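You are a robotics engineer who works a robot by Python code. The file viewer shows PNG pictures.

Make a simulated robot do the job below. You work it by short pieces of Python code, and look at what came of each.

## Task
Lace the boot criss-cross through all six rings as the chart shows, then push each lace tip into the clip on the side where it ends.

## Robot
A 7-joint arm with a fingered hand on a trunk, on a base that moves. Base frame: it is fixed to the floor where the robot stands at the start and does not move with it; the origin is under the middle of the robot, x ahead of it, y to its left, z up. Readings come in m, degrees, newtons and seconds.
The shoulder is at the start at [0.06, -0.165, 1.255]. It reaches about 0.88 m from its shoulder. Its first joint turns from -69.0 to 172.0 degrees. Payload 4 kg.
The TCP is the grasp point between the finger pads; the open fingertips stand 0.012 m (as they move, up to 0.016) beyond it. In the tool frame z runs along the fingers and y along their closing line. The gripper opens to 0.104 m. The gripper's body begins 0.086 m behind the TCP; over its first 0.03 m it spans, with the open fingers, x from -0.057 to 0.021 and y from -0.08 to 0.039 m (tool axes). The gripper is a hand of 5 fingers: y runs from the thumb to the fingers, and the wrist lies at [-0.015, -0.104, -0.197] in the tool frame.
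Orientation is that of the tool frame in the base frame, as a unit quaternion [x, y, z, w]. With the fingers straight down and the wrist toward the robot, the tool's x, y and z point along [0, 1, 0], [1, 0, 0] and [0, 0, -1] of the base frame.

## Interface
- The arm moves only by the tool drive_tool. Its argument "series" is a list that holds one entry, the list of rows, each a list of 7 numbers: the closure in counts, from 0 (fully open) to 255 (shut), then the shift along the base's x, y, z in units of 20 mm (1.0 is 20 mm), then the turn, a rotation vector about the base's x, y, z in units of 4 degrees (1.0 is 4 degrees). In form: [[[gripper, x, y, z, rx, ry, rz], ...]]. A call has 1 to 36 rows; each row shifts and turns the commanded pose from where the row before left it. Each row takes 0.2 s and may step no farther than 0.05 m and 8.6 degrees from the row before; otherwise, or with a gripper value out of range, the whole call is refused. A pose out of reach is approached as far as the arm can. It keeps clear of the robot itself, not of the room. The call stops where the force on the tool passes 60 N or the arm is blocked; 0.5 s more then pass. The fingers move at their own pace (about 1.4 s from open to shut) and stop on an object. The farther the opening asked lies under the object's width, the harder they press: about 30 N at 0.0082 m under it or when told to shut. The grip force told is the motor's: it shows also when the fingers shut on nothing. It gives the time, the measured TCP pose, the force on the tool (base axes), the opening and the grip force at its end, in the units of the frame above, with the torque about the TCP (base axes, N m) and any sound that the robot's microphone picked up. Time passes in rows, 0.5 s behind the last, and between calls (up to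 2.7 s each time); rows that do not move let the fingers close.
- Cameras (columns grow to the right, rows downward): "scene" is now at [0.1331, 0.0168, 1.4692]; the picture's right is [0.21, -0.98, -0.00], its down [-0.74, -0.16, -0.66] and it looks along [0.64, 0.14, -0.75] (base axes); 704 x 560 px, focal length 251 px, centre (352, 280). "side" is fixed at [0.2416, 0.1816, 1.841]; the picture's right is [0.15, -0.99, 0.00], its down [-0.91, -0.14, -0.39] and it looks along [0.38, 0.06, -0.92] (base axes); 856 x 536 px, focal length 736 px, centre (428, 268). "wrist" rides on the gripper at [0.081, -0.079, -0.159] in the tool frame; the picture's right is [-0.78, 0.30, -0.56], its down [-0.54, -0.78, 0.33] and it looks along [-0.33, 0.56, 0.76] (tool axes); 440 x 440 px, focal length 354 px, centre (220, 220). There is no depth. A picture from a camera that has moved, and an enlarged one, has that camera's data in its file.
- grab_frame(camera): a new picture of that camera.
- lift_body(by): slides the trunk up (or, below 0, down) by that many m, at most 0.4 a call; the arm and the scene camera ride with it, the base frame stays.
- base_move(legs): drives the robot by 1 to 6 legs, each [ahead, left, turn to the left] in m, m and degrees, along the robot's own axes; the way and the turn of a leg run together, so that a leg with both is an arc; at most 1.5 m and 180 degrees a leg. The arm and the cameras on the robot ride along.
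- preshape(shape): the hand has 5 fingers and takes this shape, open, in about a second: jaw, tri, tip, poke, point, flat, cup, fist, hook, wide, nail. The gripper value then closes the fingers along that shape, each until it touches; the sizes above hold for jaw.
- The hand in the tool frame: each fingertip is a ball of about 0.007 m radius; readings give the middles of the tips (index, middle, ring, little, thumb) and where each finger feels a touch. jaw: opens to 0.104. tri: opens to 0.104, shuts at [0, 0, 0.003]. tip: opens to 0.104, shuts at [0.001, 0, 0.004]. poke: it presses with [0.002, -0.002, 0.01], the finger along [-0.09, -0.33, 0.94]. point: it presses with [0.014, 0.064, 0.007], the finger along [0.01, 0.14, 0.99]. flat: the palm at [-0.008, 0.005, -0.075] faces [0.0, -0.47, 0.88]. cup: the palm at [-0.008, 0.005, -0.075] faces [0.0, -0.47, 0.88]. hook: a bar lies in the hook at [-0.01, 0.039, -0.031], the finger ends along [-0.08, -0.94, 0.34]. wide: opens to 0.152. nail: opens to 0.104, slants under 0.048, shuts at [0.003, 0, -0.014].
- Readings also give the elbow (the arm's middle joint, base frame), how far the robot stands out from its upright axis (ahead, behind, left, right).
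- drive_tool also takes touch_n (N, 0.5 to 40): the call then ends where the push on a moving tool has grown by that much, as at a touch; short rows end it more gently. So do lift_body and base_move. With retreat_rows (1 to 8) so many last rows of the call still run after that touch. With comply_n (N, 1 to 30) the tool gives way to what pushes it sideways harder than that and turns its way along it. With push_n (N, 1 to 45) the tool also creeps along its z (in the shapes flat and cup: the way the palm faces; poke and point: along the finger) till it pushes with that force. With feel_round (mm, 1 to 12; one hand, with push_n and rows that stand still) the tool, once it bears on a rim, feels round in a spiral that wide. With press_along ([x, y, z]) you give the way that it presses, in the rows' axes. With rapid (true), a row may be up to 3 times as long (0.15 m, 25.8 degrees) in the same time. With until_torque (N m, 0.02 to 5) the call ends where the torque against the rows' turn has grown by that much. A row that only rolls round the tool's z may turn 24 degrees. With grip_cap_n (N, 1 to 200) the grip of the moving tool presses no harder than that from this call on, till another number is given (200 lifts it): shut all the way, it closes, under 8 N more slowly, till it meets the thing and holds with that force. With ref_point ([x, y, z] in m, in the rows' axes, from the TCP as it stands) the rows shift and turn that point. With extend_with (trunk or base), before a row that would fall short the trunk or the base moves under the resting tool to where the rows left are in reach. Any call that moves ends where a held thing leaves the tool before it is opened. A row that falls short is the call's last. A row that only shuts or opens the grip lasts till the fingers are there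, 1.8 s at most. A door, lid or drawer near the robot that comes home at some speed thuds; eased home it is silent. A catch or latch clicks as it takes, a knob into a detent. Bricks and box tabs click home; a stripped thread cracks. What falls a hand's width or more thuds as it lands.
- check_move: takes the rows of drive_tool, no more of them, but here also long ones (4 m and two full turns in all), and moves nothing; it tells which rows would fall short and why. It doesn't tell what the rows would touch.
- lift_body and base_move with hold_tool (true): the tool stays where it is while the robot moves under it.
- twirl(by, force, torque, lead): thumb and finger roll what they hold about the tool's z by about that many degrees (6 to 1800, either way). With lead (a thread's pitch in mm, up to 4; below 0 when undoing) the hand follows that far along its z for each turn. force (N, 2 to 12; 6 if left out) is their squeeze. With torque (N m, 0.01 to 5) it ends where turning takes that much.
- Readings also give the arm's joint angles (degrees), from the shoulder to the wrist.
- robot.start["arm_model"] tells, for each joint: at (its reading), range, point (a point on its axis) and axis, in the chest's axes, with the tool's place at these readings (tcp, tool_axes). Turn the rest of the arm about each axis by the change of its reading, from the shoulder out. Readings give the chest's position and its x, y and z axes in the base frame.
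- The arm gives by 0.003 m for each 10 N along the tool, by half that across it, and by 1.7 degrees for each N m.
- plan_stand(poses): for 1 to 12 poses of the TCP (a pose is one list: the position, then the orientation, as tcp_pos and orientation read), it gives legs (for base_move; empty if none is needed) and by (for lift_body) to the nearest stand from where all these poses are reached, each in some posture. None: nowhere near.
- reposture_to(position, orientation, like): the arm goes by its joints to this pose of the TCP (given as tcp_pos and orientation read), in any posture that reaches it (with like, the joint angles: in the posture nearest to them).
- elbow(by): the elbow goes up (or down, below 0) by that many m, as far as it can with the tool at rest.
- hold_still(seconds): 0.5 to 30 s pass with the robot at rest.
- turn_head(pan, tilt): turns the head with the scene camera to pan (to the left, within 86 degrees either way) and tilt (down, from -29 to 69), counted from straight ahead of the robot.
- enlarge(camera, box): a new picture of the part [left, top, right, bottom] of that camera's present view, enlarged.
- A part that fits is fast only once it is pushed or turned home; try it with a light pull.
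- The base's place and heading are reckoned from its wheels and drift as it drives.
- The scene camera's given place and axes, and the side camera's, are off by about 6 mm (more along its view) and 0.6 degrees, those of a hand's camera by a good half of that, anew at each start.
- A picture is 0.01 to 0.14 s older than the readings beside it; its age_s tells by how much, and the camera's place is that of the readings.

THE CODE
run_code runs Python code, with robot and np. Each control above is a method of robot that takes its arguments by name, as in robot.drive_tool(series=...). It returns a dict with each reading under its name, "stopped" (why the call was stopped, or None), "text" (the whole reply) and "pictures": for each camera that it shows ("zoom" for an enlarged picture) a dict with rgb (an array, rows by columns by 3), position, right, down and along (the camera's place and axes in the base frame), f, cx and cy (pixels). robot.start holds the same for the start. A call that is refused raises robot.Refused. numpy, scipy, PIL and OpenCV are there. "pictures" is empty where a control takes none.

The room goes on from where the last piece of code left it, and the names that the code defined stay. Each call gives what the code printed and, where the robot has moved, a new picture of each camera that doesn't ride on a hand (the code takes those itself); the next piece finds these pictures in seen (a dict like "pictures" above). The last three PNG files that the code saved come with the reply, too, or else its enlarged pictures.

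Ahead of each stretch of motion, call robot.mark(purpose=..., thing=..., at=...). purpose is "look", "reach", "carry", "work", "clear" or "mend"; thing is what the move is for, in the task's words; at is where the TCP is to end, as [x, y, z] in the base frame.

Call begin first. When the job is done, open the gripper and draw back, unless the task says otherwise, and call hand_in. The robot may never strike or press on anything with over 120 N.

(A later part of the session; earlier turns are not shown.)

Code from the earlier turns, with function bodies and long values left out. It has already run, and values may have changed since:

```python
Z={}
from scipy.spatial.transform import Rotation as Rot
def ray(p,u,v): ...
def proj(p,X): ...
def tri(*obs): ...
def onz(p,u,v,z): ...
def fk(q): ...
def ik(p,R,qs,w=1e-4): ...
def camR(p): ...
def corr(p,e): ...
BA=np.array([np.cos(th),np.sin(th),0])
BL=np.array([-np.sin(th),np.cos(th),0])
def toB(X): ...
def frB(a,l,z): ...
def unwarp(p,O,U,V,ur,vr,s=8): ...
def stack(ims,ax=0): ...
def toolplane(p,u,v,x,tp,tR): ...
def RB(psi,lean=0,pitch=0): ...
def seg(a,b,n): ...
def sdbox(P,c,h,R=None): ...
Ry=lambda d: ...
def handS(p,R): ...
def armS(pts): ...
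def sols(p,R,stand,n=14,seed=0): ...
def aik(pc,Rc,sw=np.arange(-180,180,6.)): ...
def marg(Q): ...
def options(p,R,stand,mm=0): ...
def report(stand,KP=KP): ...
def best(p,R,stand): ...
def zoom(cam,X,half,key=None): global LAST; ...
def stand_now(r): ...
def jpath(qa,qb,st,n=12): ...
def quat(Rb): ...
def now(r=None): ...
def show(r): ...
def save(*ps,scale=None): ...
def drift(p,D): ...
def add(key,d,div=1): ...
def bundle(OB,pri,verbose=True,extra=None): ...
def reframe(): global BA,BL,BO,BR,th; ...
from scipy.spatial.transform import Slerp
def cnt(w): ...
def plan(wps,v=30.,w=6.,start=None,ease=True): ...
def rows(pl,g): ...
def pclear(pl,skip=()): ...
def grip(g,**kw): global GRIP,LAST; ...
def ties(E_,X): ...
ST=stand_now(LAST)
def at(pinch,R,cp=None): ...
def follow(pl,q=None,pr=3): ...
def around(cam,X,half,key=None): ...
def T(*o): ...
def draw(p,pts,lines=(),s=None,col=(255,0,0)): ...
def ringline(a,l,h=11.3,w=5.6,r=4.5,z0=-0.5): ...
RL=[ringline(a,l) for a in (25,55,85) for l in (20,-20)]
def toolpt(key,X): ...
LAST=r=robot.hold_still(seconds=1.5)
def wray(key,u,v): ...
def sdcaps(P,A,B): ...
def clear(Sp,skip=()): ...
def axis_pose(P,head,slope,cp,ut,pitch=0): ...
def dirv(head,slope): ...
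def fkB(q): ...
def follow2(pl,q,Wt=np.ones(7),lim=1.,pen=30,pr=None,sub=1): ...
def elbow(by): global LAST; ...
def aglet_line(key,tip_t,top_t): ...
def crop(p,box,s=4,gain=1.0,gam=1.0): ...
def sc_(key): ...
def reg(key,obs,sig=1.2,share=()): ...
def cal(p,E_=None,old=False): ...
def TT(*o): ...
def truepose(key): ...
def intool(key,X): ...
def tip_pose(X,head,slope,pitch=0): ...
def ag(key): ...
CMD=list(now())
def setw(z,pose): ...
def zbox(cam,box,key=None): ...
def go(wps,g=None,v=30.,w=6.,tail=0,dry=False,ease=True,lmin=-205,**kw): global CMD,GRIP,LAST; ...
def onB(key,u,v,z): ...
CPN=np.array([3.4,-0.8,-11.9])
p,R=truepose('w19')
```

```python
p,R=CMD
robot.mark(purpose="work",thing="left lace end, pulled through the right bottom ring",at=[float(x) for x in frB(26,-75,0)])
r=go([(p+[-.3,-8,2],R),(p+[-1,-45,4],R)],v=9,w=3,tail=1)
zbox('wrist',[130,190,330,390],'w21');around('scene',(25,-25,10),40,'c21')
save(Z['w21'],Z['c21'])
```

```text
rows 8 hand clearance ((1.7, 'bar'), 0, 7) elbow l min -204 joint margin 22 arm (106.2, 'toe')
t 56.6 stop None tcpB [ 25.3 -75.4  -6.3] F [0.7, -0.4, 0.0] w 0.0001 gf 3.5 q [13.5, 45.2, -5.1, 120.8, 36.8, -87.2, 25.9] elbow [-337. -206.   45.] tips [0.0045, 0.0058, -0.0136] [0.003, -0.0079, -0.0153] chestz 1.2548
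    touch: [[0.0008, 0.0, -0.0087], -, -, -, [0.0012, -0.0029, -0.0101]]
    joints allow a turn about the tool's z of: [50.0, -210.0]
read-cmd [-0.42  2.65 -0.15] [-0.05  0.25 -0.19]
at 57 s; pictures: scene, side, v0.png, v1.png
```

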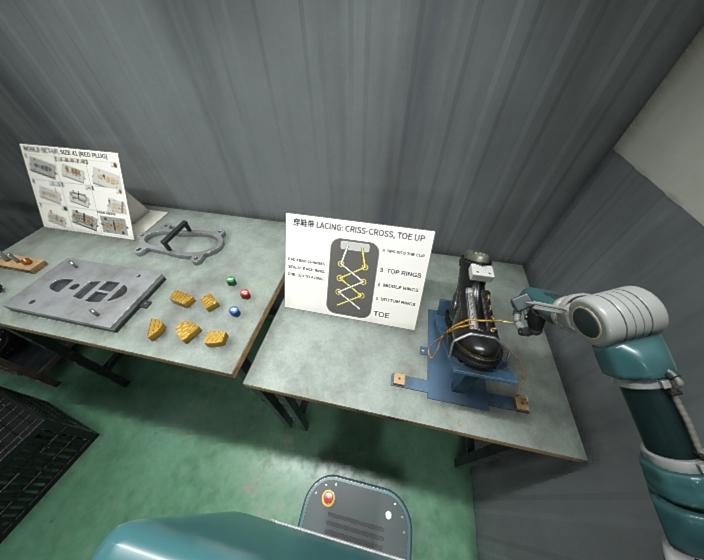

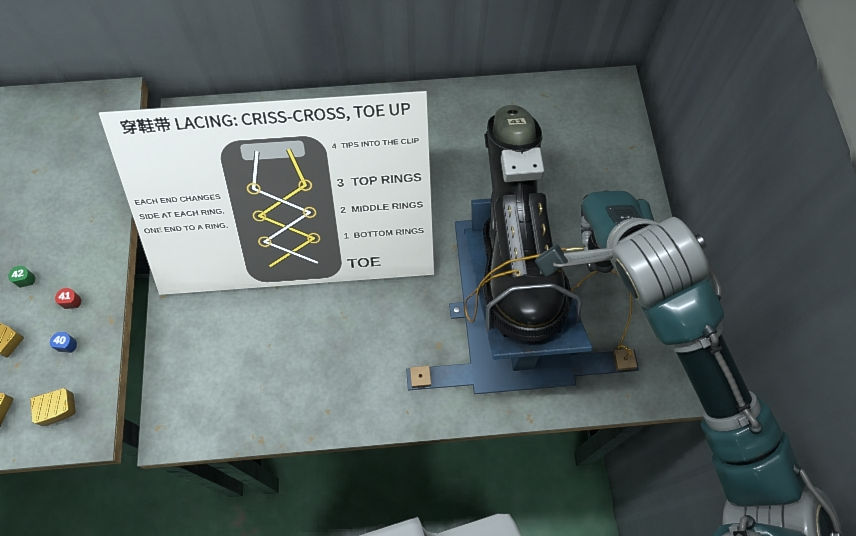

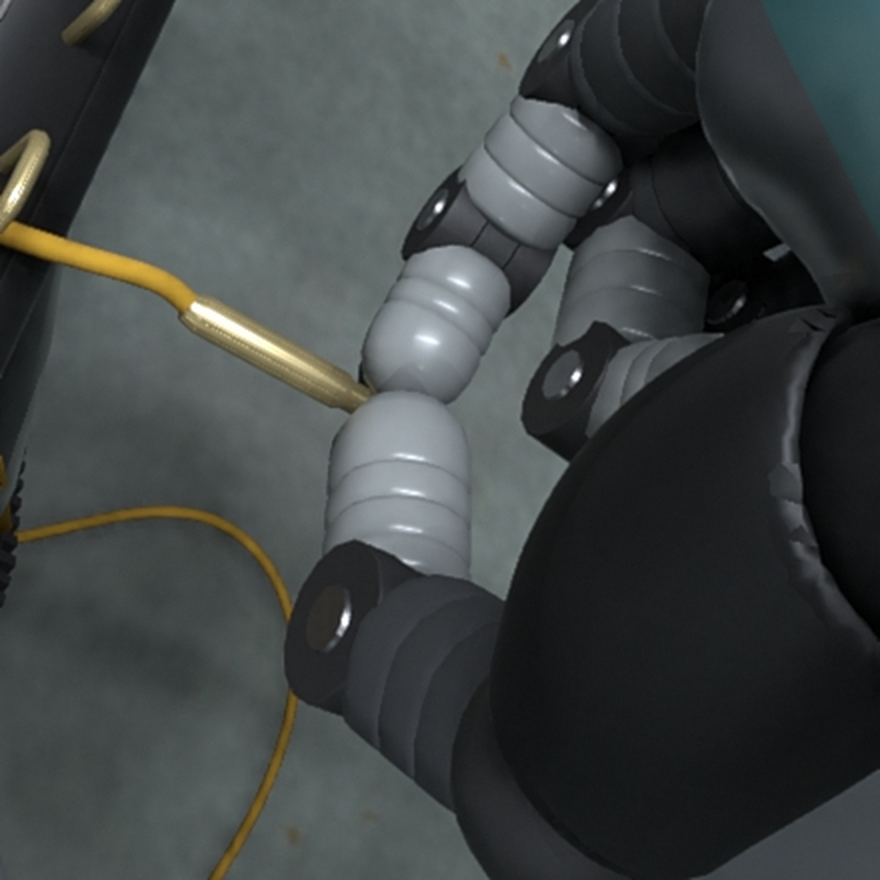

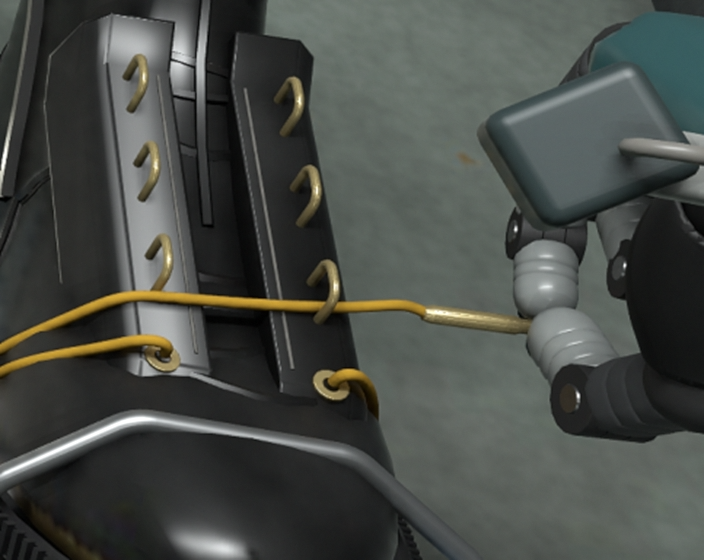

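```python
CPR=np.array([3.,-1.3,-10.5])
def swivels(pose,q):
    Q,El,m,D=options(pose[0],pose[1],ST)
    k=np.where((Q[:,5]*q[5]>0)&(Q[:,1]<100))[0]
    return Q[k],El[k],m[k],D[k]
def sim(wps,q=None,start=None,v=35,w=7,pr=None):
    pl=plan(wps,v,w,start=start or tuple(CMD));q=LAST['joint angles'] if q is None else q
    o=follow2(pl,q,pr=pr)
    ac=min(clear(armS(fkB(x[:7])[2]),('wall',)) for x in o[::2])
    print('n',len(pl[0]),'hand',pclear(pl),'el l',round(o[:,8].min()),'marg',round(o[:,10].min()),'arm',ac,'maxstep',round(np.abs(np.diff(o[:,:7],axis=0)).max()),'end',np.round(o[-1]).astype(int).tolist())
    return o,(pl[0][-1],pl[1][-1])
Q,El,m,D=swivels(CMD,LAST['joint angles'])
for zt in (-20,10):
    i=np.where((El[:,2]<60)&(El[:,1]<-60))[0];i=i[np.abs(El[i,2]-zt).argmin()];print('start',np.round(Q[i]),np.round(El[i]))
    for topR in [(20,50,20),(45,70,0),(60,80,0),(10,30,45),(30,60,20)]:
        print(topR,end=' ')
        Rt=RB(*topR);Rm=Slerp([0,1],Rot.from_matrix([CMD[1],Rt]))(0.65).as_matrix()
        o,e=sim([at((35,-85,120),Rm,CPR),at((45,-60,480),Rt,CPR)],q=Q[i])
for P_,R_ in [((130,-150,-172),RB(160,0,-40)),((120,-160,-172),RB(140,0,-40)),((130,-150,-172),RB(-160,0,-40)),((130,-150,-176),RB(-135,0,-25)),((160,-170,-176),RB(120,15,-30))]:
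    ps=at(P_,R_,CPR);print(P_,clear(handS(*ps)))
    Q,El,m,D=options(*ps,ST)
    for sg_ in (1,-1):
        k=np.where((Q[:,5]*sg_>0)&(Q[:,1]<100)&(El[:,1]>-200)&(D>15))[0] if len(Q) else []
        for i in k[::3]: print('   ',np.round(Q[i]),round(m[i]),round(D[i]),np.round(El[i]))
```

```text
marg 4 arm (98.1, 'toe') maxstep 8 end [88, 38, -21, 114, 37, -111, -45, -140, -167, 280, 4]
(60, 80, 0) n 22 hand ((18.2, 'toe'), 0, 22) el l -246 marg 6 arm (97.4, 'toe') maxstep 9 end [80, 48, -17, 119, 52, -92, -53, -186, -216, 251, 23]
(10, 30, 45) n 17 hand ((22.2, 'toe'), 0, 17) el l -152 marg 6 arm (101.3, 'toe') maxstep 7 end [78, 30, -10, 120, 16, -109, 0, -121, -133, 231, 6]
(30, 60, 20) n 18 hand ((20.9, 'toe'), 0, 18) el l -178 marg 2 arm (99.6, 'toe') maxstep 8 end [85, 33, -20, 116, 21, -113, -27, -125, -145, 265, 2]
start [ 13.  36.   1. 120.  33. -92.  17.] [-333. -166.   11.]
(20, 50, 20) n 17 hand ((22.6, 'toe'), 0, 17) el l -207 marg 0 arm (115.3, 'toe') maxstep 9 end [96, 41, -35, 111, 32, -114, -7, -153, -179, 315, 1]
(45, 70, 0) n 20 hand ((19.4, 'toe'), 0, 20) el l -233 marg 6 arm (112.7, 'toe') maxstep 8 end [89, 41, -25, 114, 40, -109, -42, -152, -182, 288, 6]
(60, 80, 0) n 22 hand ((18.2, 'toe'), 0, 22) el l -268 marg 6 arm (112.1, 'toe') maxstep 9 end [82, 52, -21, 119, 54, -88, -50, -200, -229, 261, 25]
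(10, 30, 45) n 17 hand ((22.2, 'toe'), 0, 17) el l -195 marg 7 arm (116.0, 'toe') maxstep 8 end [80, 37, -15, 120, 22, -106, 7, -140, -164, 244, 9]
(30, 60, 20) n 18 hand ((20.9, 'toe'), 0, 18) el l -215 marg 4 arm (114.2, 'toe') maxstep 8 end [87, 37, -24, 116, 26, -111, -22, -140, -166, 276, 4]
(130, -150, -172) (6.2, 'table')
    [  90.   36. -142.   63.  -62.   43.   35.] 5 33 [-134. -157.  256.]
    [  81.   42. -121.   63.  -80.   52.   40.] 26 33 [-157. -182.  221.]
    [ 69.  45. -97.  63. -96.  61.  40.] 50 21 [-180. -193.  180.]
    [  56.   45.  -73.   63. -110.   71.   38.] 44 25 [-199. -190.  135.]
    [  45.   40.  -50.   63. -124.   79.   33.] 36 33 [-214. -173.   93.]
    [  38.   33.  -30.   63. -139.   87.   27.] 25 30 [-222. -142.   55.]
    [ 66. -16.  91.  63. 110.  71. -31.] 7 21 [-109.  106.  135.]
    [ 75. -14. 109.  63.  96.  61. -34.] 9 24 [-91.  97. 180.]
    [ 83. -10. 126.  63.  80.  52. -33.] 13 26 [-79.  75. 221.]
    [ 90.  -3. 142.  63.  62.  42. -29.] 5 30 [-73.  42. 256.]
    [  90.   36. -142.   63.  118.  -43. -145.] 5 33 [-134. -157.  256.]
    [  81.   42. -121.   63.  100.  -52. -140.] 26 33 [-157. -182.  221.]
    [  69.   45.  -97.   63.   84.  -61. -140.] 32 21 [-180. -193.  180.]
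    [  56.   45.  -73.   63.   70.  -71. -142.] 30 25 [-199. -190.  135.]
    [  45.   40.  -50.   63.   56.  -79. -147.] 25 33 [-214. -173.   93.]
    [  38.   33.  -30.   63.   41.  -87. -153.] 19 30 [-222. -142.   55.]
    [ 66. -16.  91.  63. -70. -71. 149.] 7 21 [-109.  106.  135.]
    [ 75. -14. 109.  63. -84. -61. 146.] 9 24 [-91.  97. 180.]
    [  83.  -10.  126.   63. -100.  -52.  147.] 13 26 [-79.  75. 221.]
    [  90.   -3.  142.   63. -118.  -42.  151.] 5 30 [-73.  42. 256.]
(120, -160, -172) (6.2, 'table')
    [  90.   36. -142.   62.  -63.   44.   56.] 5 33 [-133. -156.  255.]
    [  81.   42. -121.   62.  -81.   53.   60.] 26 33 [-156. -180.  221.]
    [ 69.  45. -97.  62. -96.  62.  60.] 50 23 [-178. -192.  180.]
    [  57.   44.  -73.   62. -111.   72.   57.] 43 27 [-197. -188.  136.]
    [  46.   40.  -50.   62. -125.   80.   53.] 35 33 [-211. -171.   93.]
    [  39.   33.  -30.   62. -139.   87.   46.] 25 30 [-219. -141.   57.]
    [ 66. -15.  91.  62. 109.  70. -11.] 8 22 [-108.  103.  136.]
    [ 75. -14. 109.  62.  94.  61. -13.] 9 23 [-91.  95. 180.]
    [ 83.  -9. 126.  62.  78.  51. -12.] 14 24 [-78.  73. 221.]
    [ 90.  -3. 142.  62.  60.  42.  -7.] 5 29 [-73.  40. 255.]
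    [  90.   36. -142.   62.  117.  -44. -124.] 5 33 [-133. -156.  255.]
    [  81.   42. -121.   62.   99.  -53. -120.] 26 33 [-156. -180.  221.]
    [  69.   45.  -97.   62.   84.  -62. -120.] 50 23 [-178. -192.  180.]
    [  57.   44.  -73.   62.   69.  -72. -123.] 43 27 [-197. -188.  136.]
    [  46.   40.  -50.   62.   55.  -80. -127.] 35 33 [-211. -171.   93.]
    [  39.   33.  -30.   62.   41.  -87. -134.] 28 30 [-219. -141.   57.]
    [ 66. -15.  91.  62. -71. -70. 169.] 3 22 [-108.  103.  136.]
    [ 75. -14. 109.  62. -86. -61. 167.] 5 23 [-91.  95. 180.]
    [  83.   -9.  126.   62. -102.  -51.  168.] 4 24 [-78.  73. 221.]
(130, -150, -172) (6.2, 'table')
    [  90.   40. -142.   64.  -60.   42.  -10.] 5 41 [-146. -174.  258.]
    [  81.   46. -120.   64.  -78.   51.   -5.] 27 17 [-171. -198.  222.]
    [  43.   43.  -46.   64. -122.   79.  -10.] 36 30 [-228. -185.   92.]
    [  36.   35.  -26.   64. -136.   87.  -16.] 28 49 [-235. -154.   54.]
    [  33.   26.   -9.   64. -151.   92.  -24.] 13 23 [-233. -114.   25.]
    [ 69. -13.  98.  64. 107.  69. -77.] 10 29 [-100.   89.  150.]
    [ 78. -10. 115.  64.  92.  60. -79.] 13 46 [-84.  75. 195.]
    [ 86.  -5. 132.  64.  77.  50. -77.] 15 50 [-75.  48. 235.]
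    [  90.   40. -142.   64.  120.  -42.  170.] 2 41 [-146. -174.  258.]
    [ 40.  40. -39.  64.  53. -82. 168.] 4 39 [-231. -176.   78.]
    [ 34.  32. -20.  64.  39. -89. 161.] 11 42 [-235. -141.   43.]
    [ 63. -13.  86.  64. -64. -75. 106.] 10 16 [-113.   91.  120.]
    [ 72. -12. 104.  64. -78. -66. 102.] 11 36 [-94.  86. 165.]
    [ 81.  -9. 121.  64. -93. -56. 101.] 14 47 [-80.  67. 209.]
    [  88.   -3.  137.   64. -109.  -47.  104.] 10 51 [-73.  36. 247.]
(130, -150, -176) (10.1, 'table')
    [  88.   31. -146.   51.  -57.   57.  -35.] 1 36 [-117. -130.  244.]
    [  81.   36. -126.   51.  -75.   64.  -31.] 21 36 [-135. -153.  218.]
    [  73.   39. -105.   51.  -91.   72.  -30.] 42 36 [-153. -166.  186.]
    [  63.   40.  -82.   51. -107.   80.  -32.] 35 36 [-169. -168.  151.]
    [  54.   37.  -60.   51. -123.   87.  -35.] 28 36 [-182. -157.  115.]
    [  47.   32.  -40.   51. -139.   93.  -40.] 22 36 [-190. -136.   83.]
    [  43.   26.  -21.   51. -156.   97.  -47.] 8 18 [-192. -107.   57.]
    [ 87.  -0. 142.  51.  39.  51. -75.] 5 20 [-75.  22. 236.]
    [  88.   31. -146.   51.  123.  -57.  145.] 1 36 [-117. -130.  244.]
    [  81.   36. -126.   51.  105.  -64.  149.] 21 36 [-135. -153.  218.]
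    [  73.   39. -105.   51.   89.  -72.  150.] 22 36 [-153. -166.  186.]
    [ 63.  40. -82.  51.  73. -80. 148.] 24 36 [-169. -168.  151.]
    [ 54.  37. -60.  51.  57. -87. 145.] 27 36 [-182. -157.  115.]
    [ 47.  32. -40.  51.  41. -93. 140.] 22 36 [-190. -136.   83.]
    [ 43.  26. -21.  51.  24. -97. 133.] 18 18 [-192. -107.   57.]
    [  87.   -0.  142.   51. -141.  -51.  105.] 5 20 [-75.  22. 236.]
(160, -170, -176) (7.2, 'table')
    [  83.   33. -143.   40.  -26.   48.   34.] 4 47 [-126. -139.  222.]
    [  78.   37. -123.   40.  -47.   52.   40.] 24 47 [-141. -156.  202.]
    [  71.   39. -102.   40.  -66.   57.   45.] 38 47 [-155. -165.  178.]
    [ 63.  39. -80.  40. -84.  64.  46.] 38 47 [-167. -165.  150.]
    [  56.   37.  -58.   40. -101.   70.   46.] 38 47 [-176. -156.  123.]
    [  50.   33.  -38.   40. -117.   76.   44.] 38 47 [-180. -140.   98.]
    [  47.   28.  -20.   40. -133.   81.   40.] 31 47 [-179. -118.   79.]
    [  46.   22.   -2.   40. -149.   85.   35.] 15 26 [-174.  -91.   66.]
    [ 59.   1.  70.  40. 139.  83.   9.] 24 20 [-117.    6.  106.]
    [ 65.   0.  87.  40. 123.  78.   5.] 23 35 [-104.   12.  132.]
    [ 71.   1. 103.  40. 107.  72.   2.] 24 47 [-93.  10. 159.]
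    [ 77.   3. 120.  40.  90.  66.   1.] 26 47 [-86.  -1. 186.]
    [ 82.   7. 137.  40.  73.  60.   2.] 10 47 [-83. -20. 209.]
    [  83.   33. -143.   40.  154.  -48. -146.] 4 47 [-126. -139.  222.]
    [  78.   37. -123.   40.  133.  -52. -140.] 24 47 [-141. -156.  202.]
    [  71.   39. -102.   40.  114.  -57. -135.] 37 47 [-155. -165.  178.]
    [  63.   39.  -80.   40.   96.  -64. -134.] 38 47 [-167. -165.  150.]
    [  56.   37.  -58.   40.   79.  -70. -134.] 38 47 [-176. -156.  123.]
    [  50.   33.  -38.   40.   63.  -76. -136.] 36 47 [-180. -140.   98.]
    [  47.   28.  -20.   40.   47.  -81. -140.] 32 47 [-179. -118.   79.]
    [  46.   22.   -2.   40.   31.  -85. -145.] 27 26 [-174.  -91.   66.]
    [  59.    1.   70.   40.  -41.  -83. -171.] 1 20 [-117.    6.  106.]
at 57 s; pictures: none, as the robot has not moved
```

```python
Q,El,m,D=swivels(CMD,LAST['joint angles'])
for zt in (-25,-10):
    i=np.where((El[:,2]<60)&(El[:,1]<-30))[0];i=i[np.abs(El[i,2]-zt).argmin()];print('start',np.round(Q[i]),np.round(El[i]))
    up=[at((32,-88,60),RB(8,22,8),CPR),at((40,-80,200),RB(22,50,18),CPR),at((50,-60,470),RB(30,60,20),CPR)]
    o,e=sim(up,q=Q[i])
    dn=[at((110,-110,260),RB(45,50,5),CPR),at((170,-140,60),RB(75,30,-20),CPR),at((200,-175,-90),RB(115,12,-38),CPR),at((195,-150,-172),RB(155,0,-42),CPR)]
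    o2,e2=sim(dn,q=o[-1,:7],start=e,pr=4)
    pk=at((180,-175,-196),RB(-20,0),CPN);print(clear(handS(*pk)));Qp,Elp,mp,Dp=swivels(pk,LAST['joint angles'])
    for j in range(0,len(Qp),4): print('  pick',np.round(Qp[j]),round(mp[j]),round(Dp[j]),np.round(Elp[j]))
```

```text
start [ 15.  21.  10. 120.  23. -99.   3.] [-314.  -91.  -27.]
n 18 hand ((20.5, 'toe'), 0, 18) el l -164 marg 2 arm (89.8, 'plate') maxstep 7 end [82, 30, -17, 117, 17, -113, -30, -118, -132, 248, 2]
0 [ 61. -72. 454.] [  79.   31.  -15.  118.   19. -112.  -30.] m 3 el [-122. -136.  236.] (79.1, 'wall')
4 [  96. -101.  332.] [  58.   35.   -4.  118.   30. -102.  -38.] m 13 el [-167. -158.  141.] (56.5, 'wall')
8 [ 135. -124.  201.] [ 45.  37.  -1. 108.  42. -93. -55.] m 22 el [-211. -170.   94.] (44.4, 'wall')
12 [ 173. -140.   71.] [ 47.  37. -11.  84.  50. -92. -79.] m 23 el [-201. -165.   98.] (50.0, 'wall')
16 [ 200. -168.  -44.] [  53.   33.  -23.   58.   48.  -88. -110.] m 27 el [-174. -144.  111.] (64.5, 'wall')
20 [ 207. -174. -131.] [  56.   28.  -33.   39.   44.  -81. -137.] m 34 el [-152. -113.  114.] (53.2, 'shaft')
24 [ 202. -150. -181.] [  53.   25.  -39.   38.   43.  -77. -154.] m 18 el [-156. -100.   96.] (18.7, 'shaft')
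n 25 hand ((5.3, 'table'), 24, 25) el l -172 marg 3 arm (18.7, 'shaft') maxstep 8 end [53, 25, -39, 38, 43, -77, -154, -156, -100, 96, 18]
(-1.5, 'shaft')
  pick [  84.   37. -145.   58.   58.  -16.   89.] 2 54 [-140. -161.  226.]
  pick [  73.   44. -116.   58.   54.  -26.   70.] 31 25 [-173. -190.  188.]
  pick [ 57.  46. -84.  58.  46. -35.  55.] 56 18 [-205. -197.  139.]
  pick [ 43.  42. -53.  58.  36. -43.  41.] 56 34 [-228. -181.   87.]
  pick [ 34.  33. -26.  58.  25. -49.  27.] 56 39 [-240. -145.   42.]
  pick [ 31.  23.  -3.  58.  13. -53.  13.] 46 5 [-237.  -95.   12.]
  pick [ 32.  12.  18.  58.   1. -55.  -2.] 35 -29 [-222.  -39.    1.]
  pick [ 37.   2.  38.  58. -11. -54. -17.] 25 -52 [-195.   12.   12.]
  pick [ 46.  -6.  60.  58. -23. -50. -31.] 17 -38 [-162.   51.   42.]
  pick [ 56.  -9.  83.  58. -34. -44. -45.] 14 -25 [-129.   69.   87.]
  pick [ 68.  -8. 106.  58. -45. -37. -59.] 15 -3 [-101.   65.  139.]
  pick [ 78.  -3. 128.  58. -53. -28. -74.] 19 20 [-83.  38. 188.]
start [ 13.  31.   4. 120.  30. -95.  13.] [-328. -142.   -4.]
n 18 hand ((20.5, 'toe'), 0, 18) el l -202 marg 4 arm (105.4, 'toe') maxstep 7 end [84, 35, -21, 117, 22, -111, -25, -131, -154, 259, 4]
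0 [ 61. -72. 454.] [  81.   36.  -20.  118.   24. -110.  -25.] m 5 el [-135. -158.  247.] (56.5, 'wall')
4 [  96. -101.  332.] [ 59.  41.  -9. 118.  35. -98. -32.] m 17 el [-185. -188.  157.] (26.9, 'wall')
8 [ 135. -124.  201.] [ 45.  44.  -7. 108.  47. -88. -50.] m 27 el [-226. -199.  113.] (16.0, 'wall')
12 [ 173. -140.   71.] [ 48.  41. -16.  84.  55. -88. -76.] m 27 el [-208. -182.  111.] (32.4, 'wall')
16 [ 200. -168.  -44.] [  54.   35.  -29.   58.   53.  -86. -108.] m 29 el [-176. -154.  120.] (61.1, 'wall')
20 [ 207. -174. -131.] [  57.   29.  -38.   39.   49.  -80. -136.] m 35 el [-152. -119.  120.] (54.4, 'shaft')
24 [ 202. -150. -181.] [  54.   27.  -44.   38.   47.  -76. -153.] m 19 el [-155. -105.  102.] (19.5, 'shaft')
n 25 hand ((5.3, 'table'), 24, 25) el l -199 marg 5 arm (19.5, 'shaft') maxstep 8 end [54, 27, -44, 38, 47, -76, -153, -155, -105, 102, 19]
(-1.5, 'shaft')
  pick [  84.   37. -145.   58.   58.  -16.   89.] 2 54 [-140. -161.  226.]
  pick [  73.   44. -116.   58.   54.  -26.   70.] 31 25 [-173. -190.  188.]
  pick [ 57.  46. -84.  58.  46. -35.  55.] 56 18 [-205. -197.  139.]
  pick [ 43.  42. -53.  58.  36. -43.  41.] 56 34 [-228. -181.   87.]
  pick [ 34.  33. -26.  58.  25. -49.  27.] 56 39 [-240. -145.   42.]
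  pick [ 31.  23.  -3.  58.  13. -53.  13.] 46 5 [-237.  -95.   12.]
  pick [ 32.  12.  18.  58.   1. -55.  -2.] 35 -29 [-222.  -39.    1.]
  pick [ 37.   2.  38.  58. -11. -54. -17.] 25 -52 [-195.   12.   12.]
  pick [ 46.  -6.  60.  58. -23. -50. -31.] 17 -38 [-162.   51.   42.]
  pick [ 56.  -9.  83.  58. -34. -44. -45.] 14 -25 [-129.   69.   87.]
  pick [ 68.  -8. 106.  58. -45. -37. -59.] 15 -3 [-101.   65.  139.]
  pick [ 78.  -3. 128.  58. -53. -28. -74.] 19 20 [-83.  38. 188.]
at 57 s; pictures: none, as the robot has not moved
```

```python
r=elbow(-0.063)
up=[at((32,-88,60),RB(8,22,8),CPR),at((40,-80,200),RB(22,50,18),CPR),at((48,-62,410),RB(29,58,20),CPR)]
robot.mark(purpose="work",thing="left lace end, pulled through the right bottom ring",at=[float(x) for x in frB(50,-60,470)])
r=go(up,v=24,w=6,tail=1)
around('scene',(20,10,0),45,'c22');around('side',(20,10,0),90,'s22');zbox('wrist',[0,0,440,440],'w22')
save(Z['w22'],Z['c22'],Z['s22'])
```

```text
t 59.4 stop None tcpB [ 25.1 -75.4  -6.4] F [0.2, 1.2, -0.8] w 0.0001 gf 3.3 q [13.6, 27.1, 6.5, 120.8, 26.4, -97.1, 9.5] elbow [-322. -121.  -15.] tips [0.0045, 0.0058, -0.0136] [0.003, -0.0079, -0.0153] chestz 1.2553
    touch: [[0.0011, 0.001, -0.0085], -, -, -, [0.0008, -0.0023, -0.0103]]
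rows 22 hand clearance ((20.5, 'toe'), 0, 21) elbow l min -183 joint margin 5 arm (99.8, 'toe')
t 64.0 stop None tcpB [ 54.9 -70.7 411. ] F [0.6, -0.2, -0.6] w 0.0001 gf 2.8 q [73.4, 35.9, -18.0, 124.9, 20.1, -111.3, -21.5] elbow [-139. -158.  212.] tips [0.0041, 0.0048, -0.013] [0.003, -0.0079, -0.0153] chestz 1.2547
    touch: [[0.0013, -0.0004, -0.0089], -, -, -, [0.0013, -0.003, -0.009]]
    joints allow a turn about the tool's z of: [180.0, -200.0]
read-cmd [-0.15 -0.63  3.35] [ 0.07 -0.17 -0.46]
at 64 s; pictures: scene, side, v0.png, v1.png, v2.png
```

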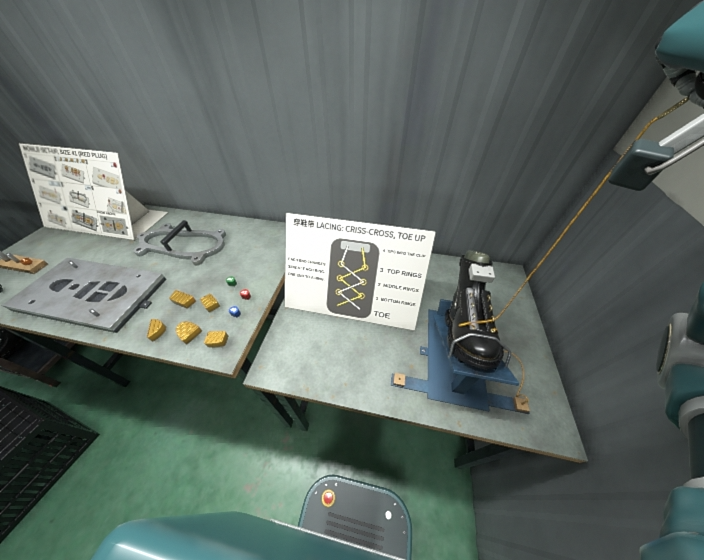

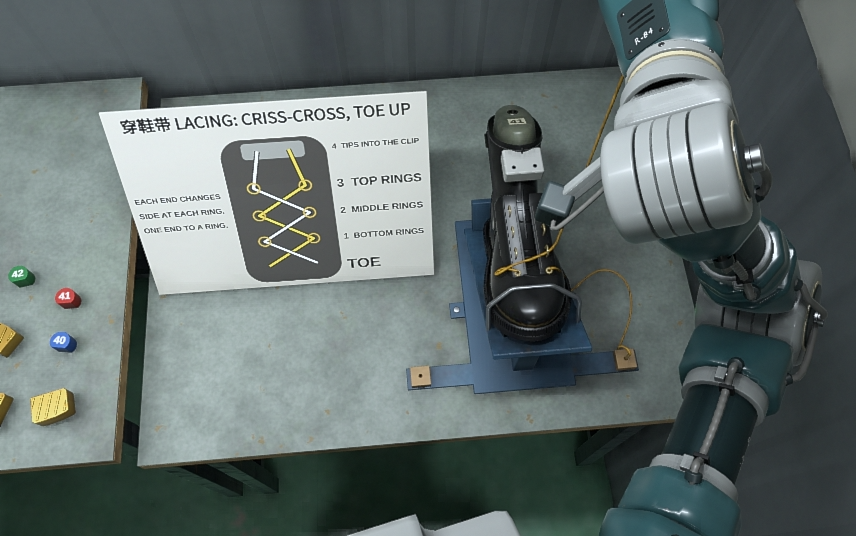

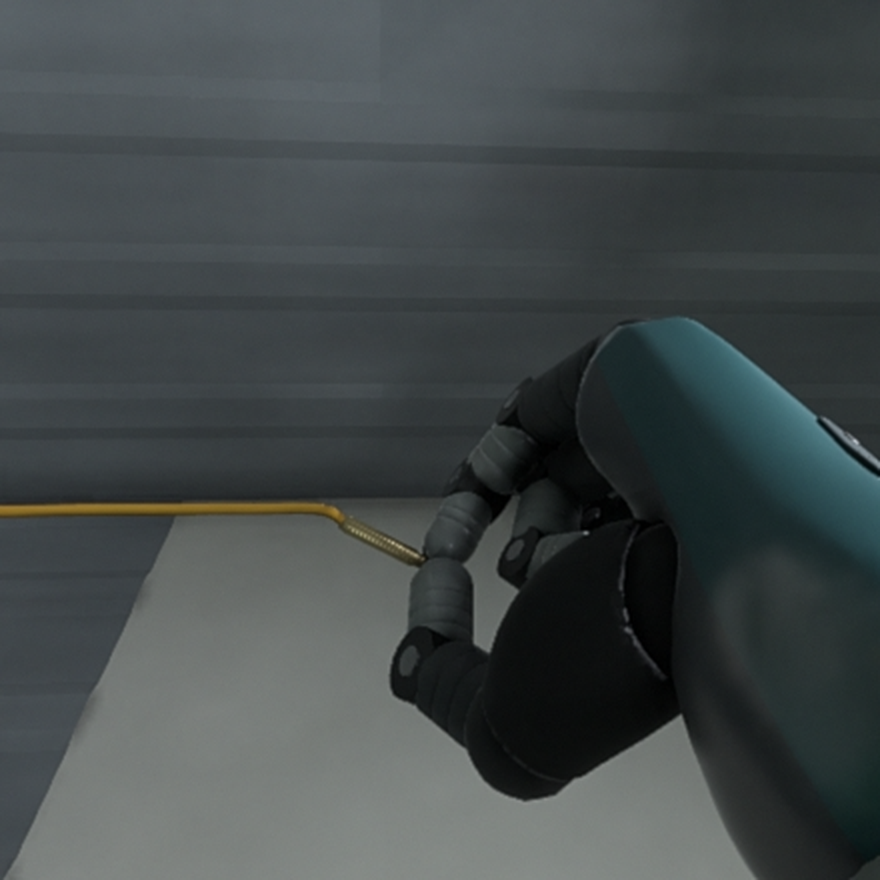

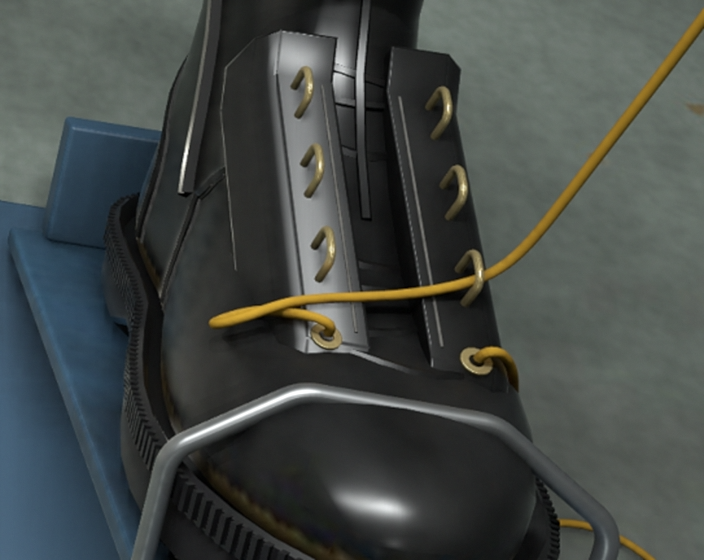

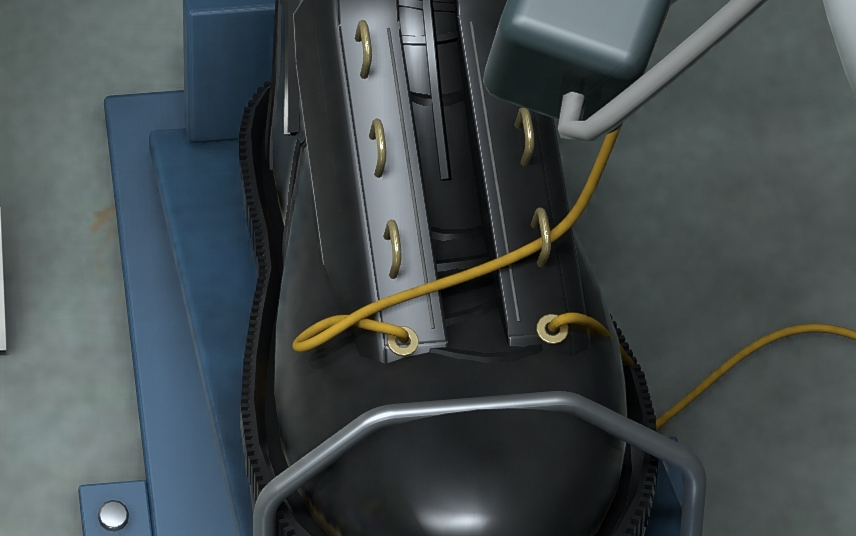

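```python
r=go([at((51,-62,470),RB(32,60,18),CPR)],v=14,w=6,tail=1)
around('scene',(20,10,0),40,'c23');around('side',(20,10,0),75,'s23')
save(Z['c23'],Z['s23'])
```

```text
rows 7 hand clearance ((195.0, 'wall'), 5, 6) elbow l min -161 joint margin 4 arm (180.2, 'toe')
t 66.7 stop None tcpB [ 56.6 -67.7 469.2] F [-0.5, 0.0, 0.1] w 0.0001 gf 3.0 q [83.8, 33.9, -19.3, 117.0, 24.0, -112.2, -27.2] elbow [-128. -148.  261.] tips [0.0041, 0.0048, -0.013] [0.003, -0.0079, -0.0153] chestz 1.2547
    touch: [[0.0003, -0.0001, -0.0094], -, -, -, [0.0007, -0.0034, -0.0091]]
    joints allow a turn about the tool's z of: [180.0, -190.0]
read-cmd [-1.77  2.16  1.27] [-0.05 -0.35 -0.  ]
at 67 s; pictures: scene, side, v0.png, v1.png
```

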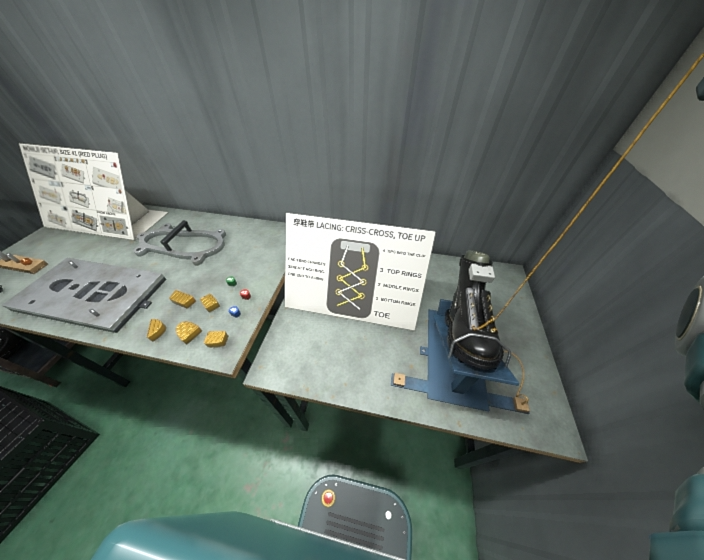

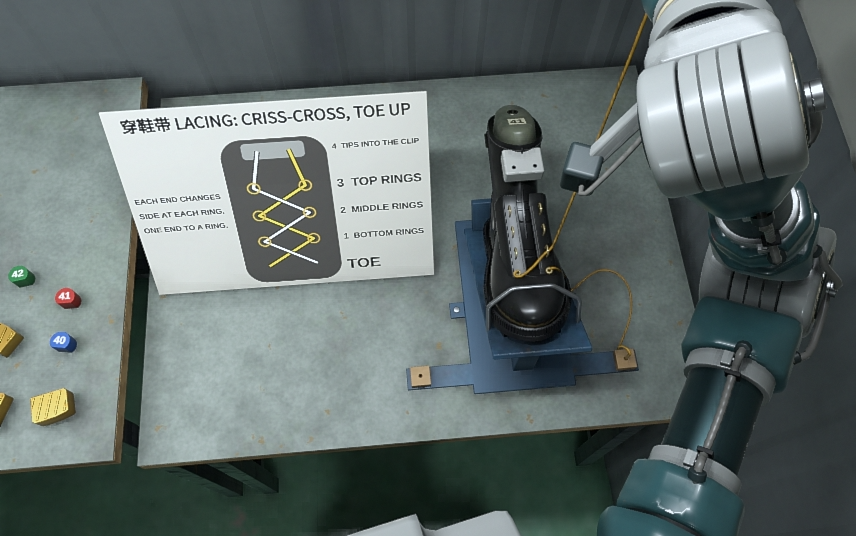

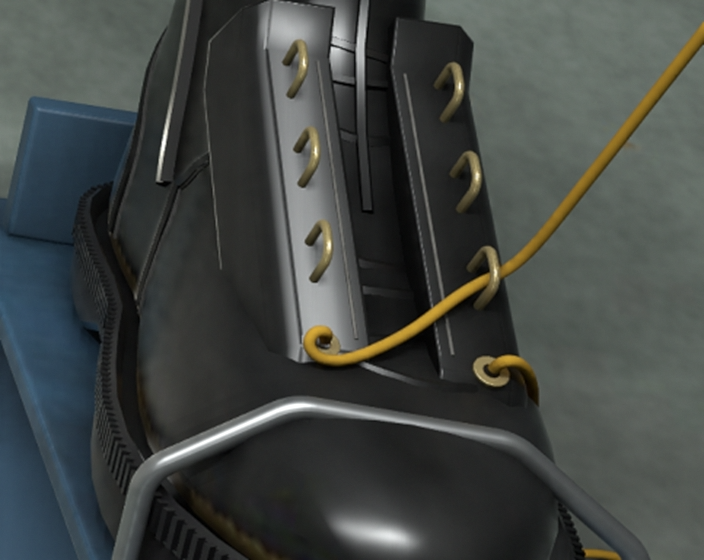

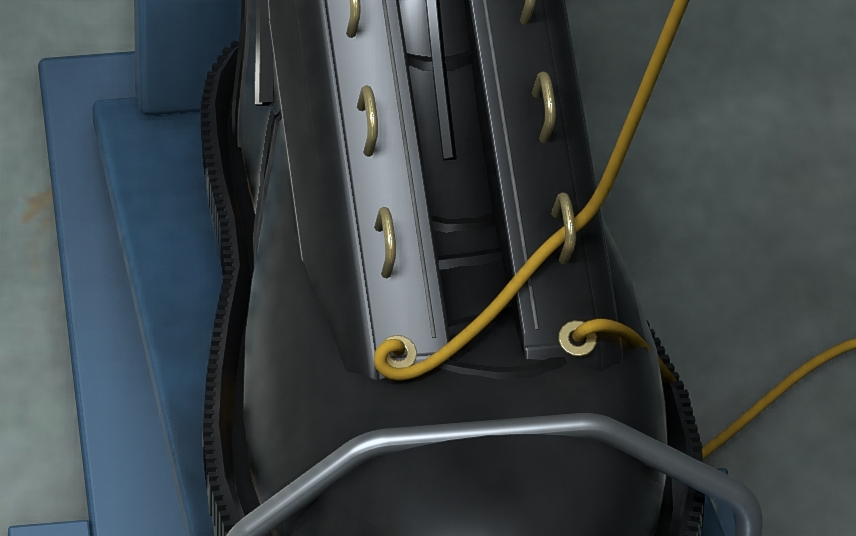

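```python
dn=[at((115,-112,270),RB(45,50,5),CPR),at((180,-140,70),RB(75,30,-18),CPR),at((205,-180,-80),RB(112,12,-34),CPR),at((200,-172,-150),RB(140,4,-36),CPR),at((195,-162,-172),RB(155,0,-36),CPR)]
pl=go(dn,v=32,w=7,dry=True)
```

```text
0 [ 63. -74. 455.] [  81.   35.  -18.  116.   25. -110.  -28.] m 5 el [-133. -155.  247.] (59.9, 'wall')
3 [ 89. -96. 373.] [  66.   39.  -11.  117.   32. -103.  -33.] m 12 el [-162. -175.  183.] (40.0, 'wall')
6 [ 117. -114.  285.] [ 53.  41.  -5. 114.  39. -94. -40.] m 21 el [-197. -186.  131.] (29.4, 'wall')
9 [ 147. -127.  196.] [ 47.  41.  -6. 103.  48. -89. -55.] m 26 el [-214. -188.  112.] (26.9, 'wall')
12 [ 176. -137.  106.] [ 49.  40. -13.  86.  53. -89. -73.] m 26 el [-203. -178.  112.] (36.6, 'wall')
15 [ 197. -155.   17.] [ 53.  36. -21.  66.  54. -89. -95.] m 26 el [-181. -161.  120.] (53.9, 'wall')
18 [ 210. -180.  -69.] [  60.   30.  -30.   41.   50.  -85. -121.] m 30 el [-148. -129.  138.] (52.1, 'wall')
21 [ 209. -178. -136.] [  63.   24.  -36.   23.   48.  -79. -144.] m 21 el [-126.  -93.  144.] (61.8, 'shaft')
24 [ 202. -164. -177.] [  63.   20.  -40.   15.   46.  -76. -163.] m 9 el [-118.  -69.  139.] (32.2, 'shaft')
25 [ 201. -161. -181.] [  62.   20.  -40.   17.   46.  -76. -165.] m 7 el [-121.  -70.  134.] (28.4, 'shaft')
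rows 26 hand clearance ((8.3, 'table'), 25, 26) elbow l min -188 joint margin 5 arm (32.2, 'shaft')
every row is in reach
at 67 s; pictures: scene, side
```

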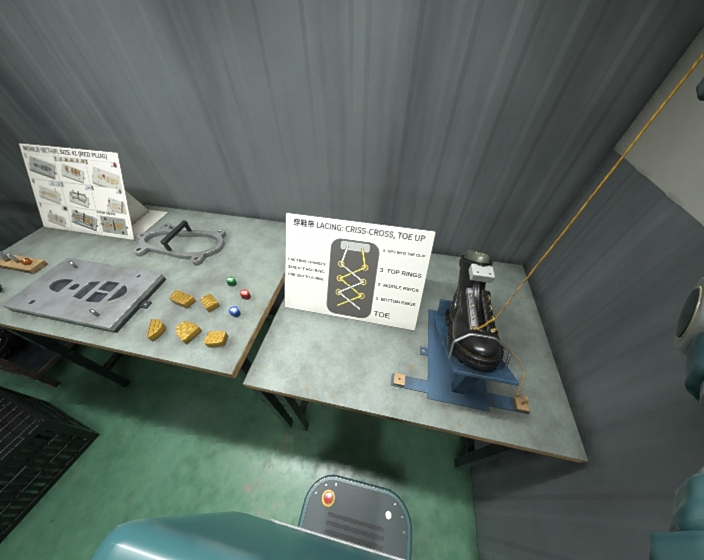

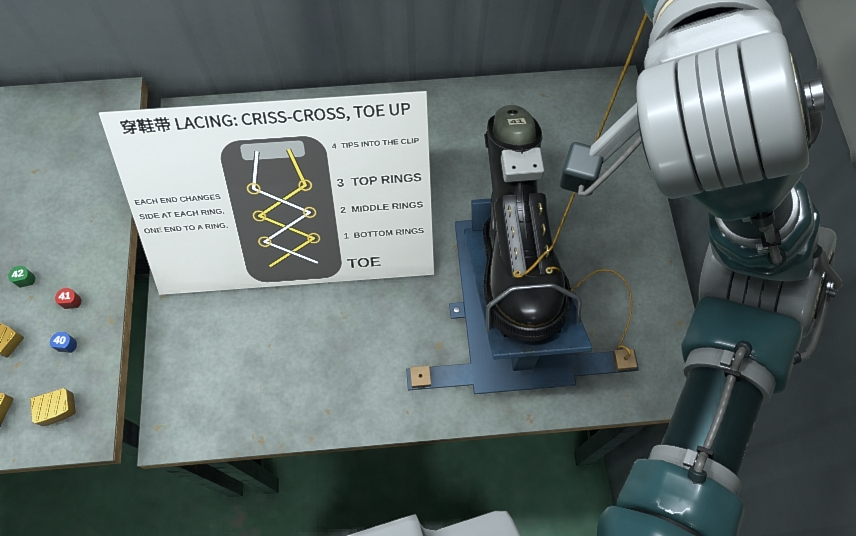

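```python
dn=[at((115,-112,270),RB(45,50,5),CPR),at((180,-140,70),RB(75,30,-18),CPR),at((200,-182,-75),RB(110,12,-36),CPR),at((186,-178,-148),RB(138,4,-39),CPR),at((176,-165,-172),RB(152,0,-39),CPR)]
robot.mark(purpose="carry",thing="left lace end, laid down on the right of the boot",at=[float(x) for x in frB(*dn[-1][0])])
r=go(dn,v=30,w=7,tail=1)
around('scene',(80,-140,-180),60,'c24');around('side',(100,-140,-180),130,'s24');zbox('wrist',[0,0,440,440],'w24')
save(Z['w24'],Z['c24'],Z['s24'])
```

```text
rows 28 hand clearance ((6.7, 'table'), 26, 27) elbow l min -192 joint margin 5 arm (38.0, 'shaft')
t 73.5 stop None tcpB [ 180.7 -163.  -179.4] F [-0.6, 0.3, 0.5] w 0.0001 gf 3.5 q [51.7, 30.2, -42.5, 43.8, 49.3, -80.6, -149.9] elbow [-166. -125.   97.] tips [0.0033, 0.0051, -0.0144] [0.003, -0.0079, -0.0153] chestz 1.2558
    touch: [[0.002, 0.0003, -0.0098], -, -, -, [0.0027, -0.0033, -0.0087]]
    joints allow a turn about the tool's z of: [180.0, -100.0]
read-cmd [-1.64  1.98  1.53] [ 0.38 -0.02 -0.13]
at 73 s; pictures: scene, side, v0.png, v1.png, v2.png
```

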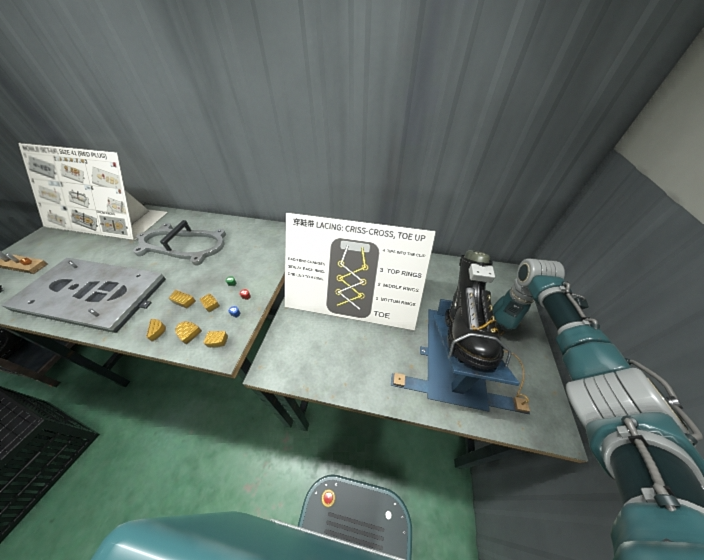

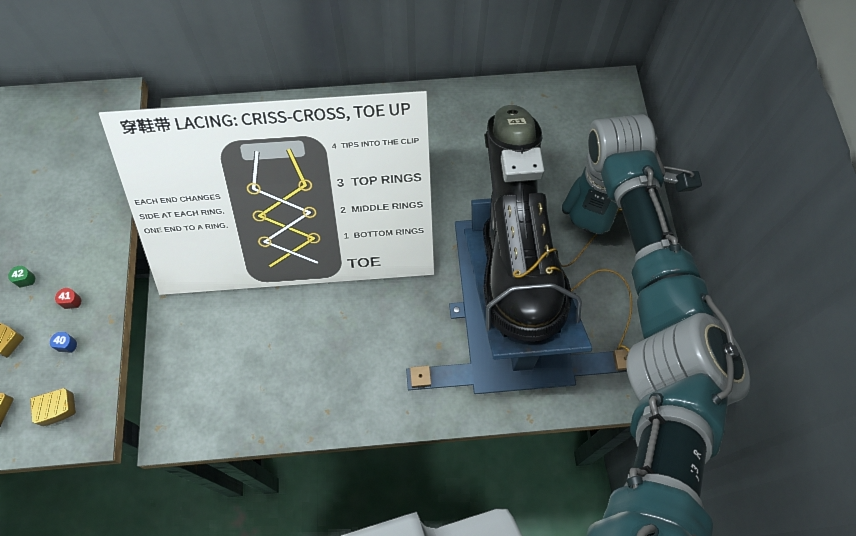

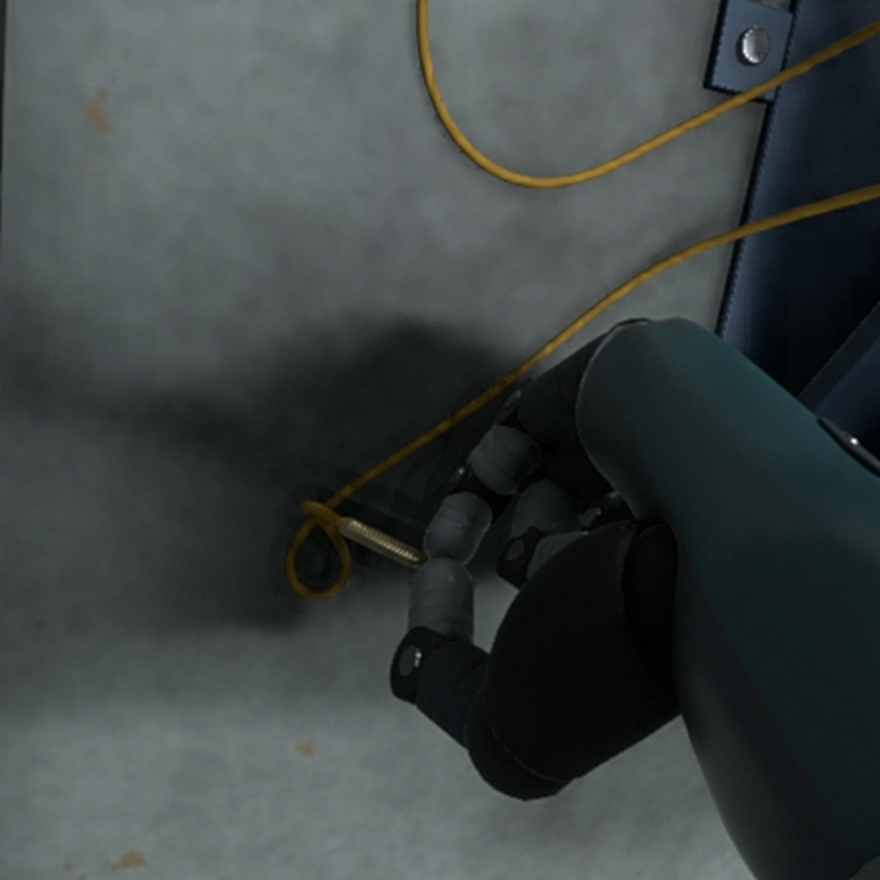

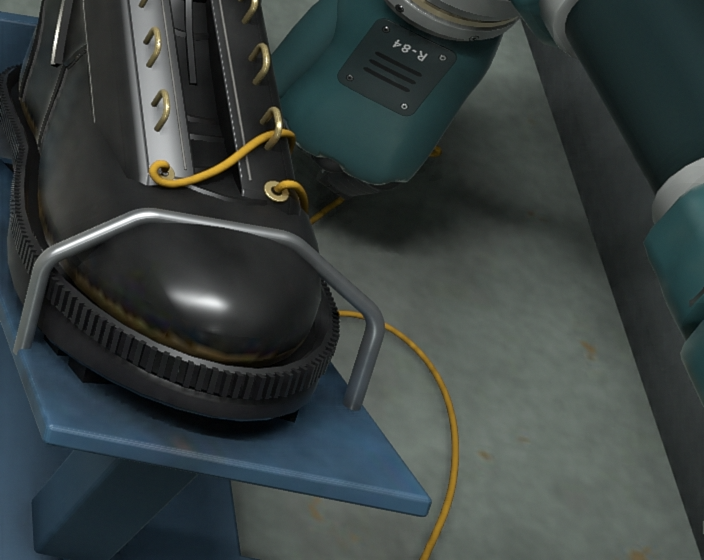

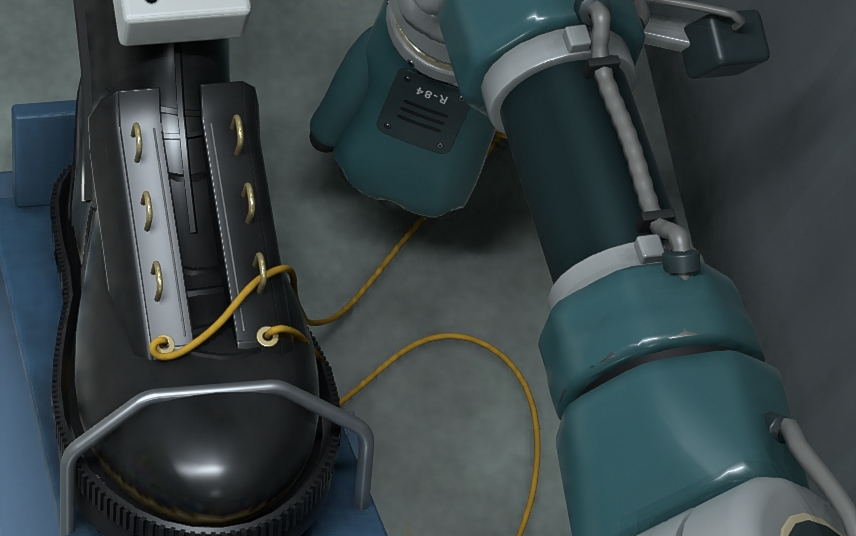

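```python
zbox('wrist',[125,220,245,340],'w25')
def uw(key,z,ar,lr,s=5,gain=1.,gam=1.):
    c=dict(cal(Z[key]));c['rgb']=(np.clip(gain*(c['rgb']/255.)**gam,0,1)*255).astype(np.uint8)
    return unwarp(c,frB(0,0,z),-BL,BA,(-lr[1],-lr[0]),ar,s)
save(crop(Z['w25'],(0,0,440,440),2,1.6,.6),uw('w24',-199.5,(40,260),(-270,-60),4,1.5,.6))
print(CMD[0]+CMD[1]@CPR,CMD[0]+CMD[1]@(CPR+[28,0,0]))
```

```text
[ 176. -165. -172.] [ 162.8548 -189.7225 -172.    ]
at 73 s; pictures: v0.png, v1.png
```

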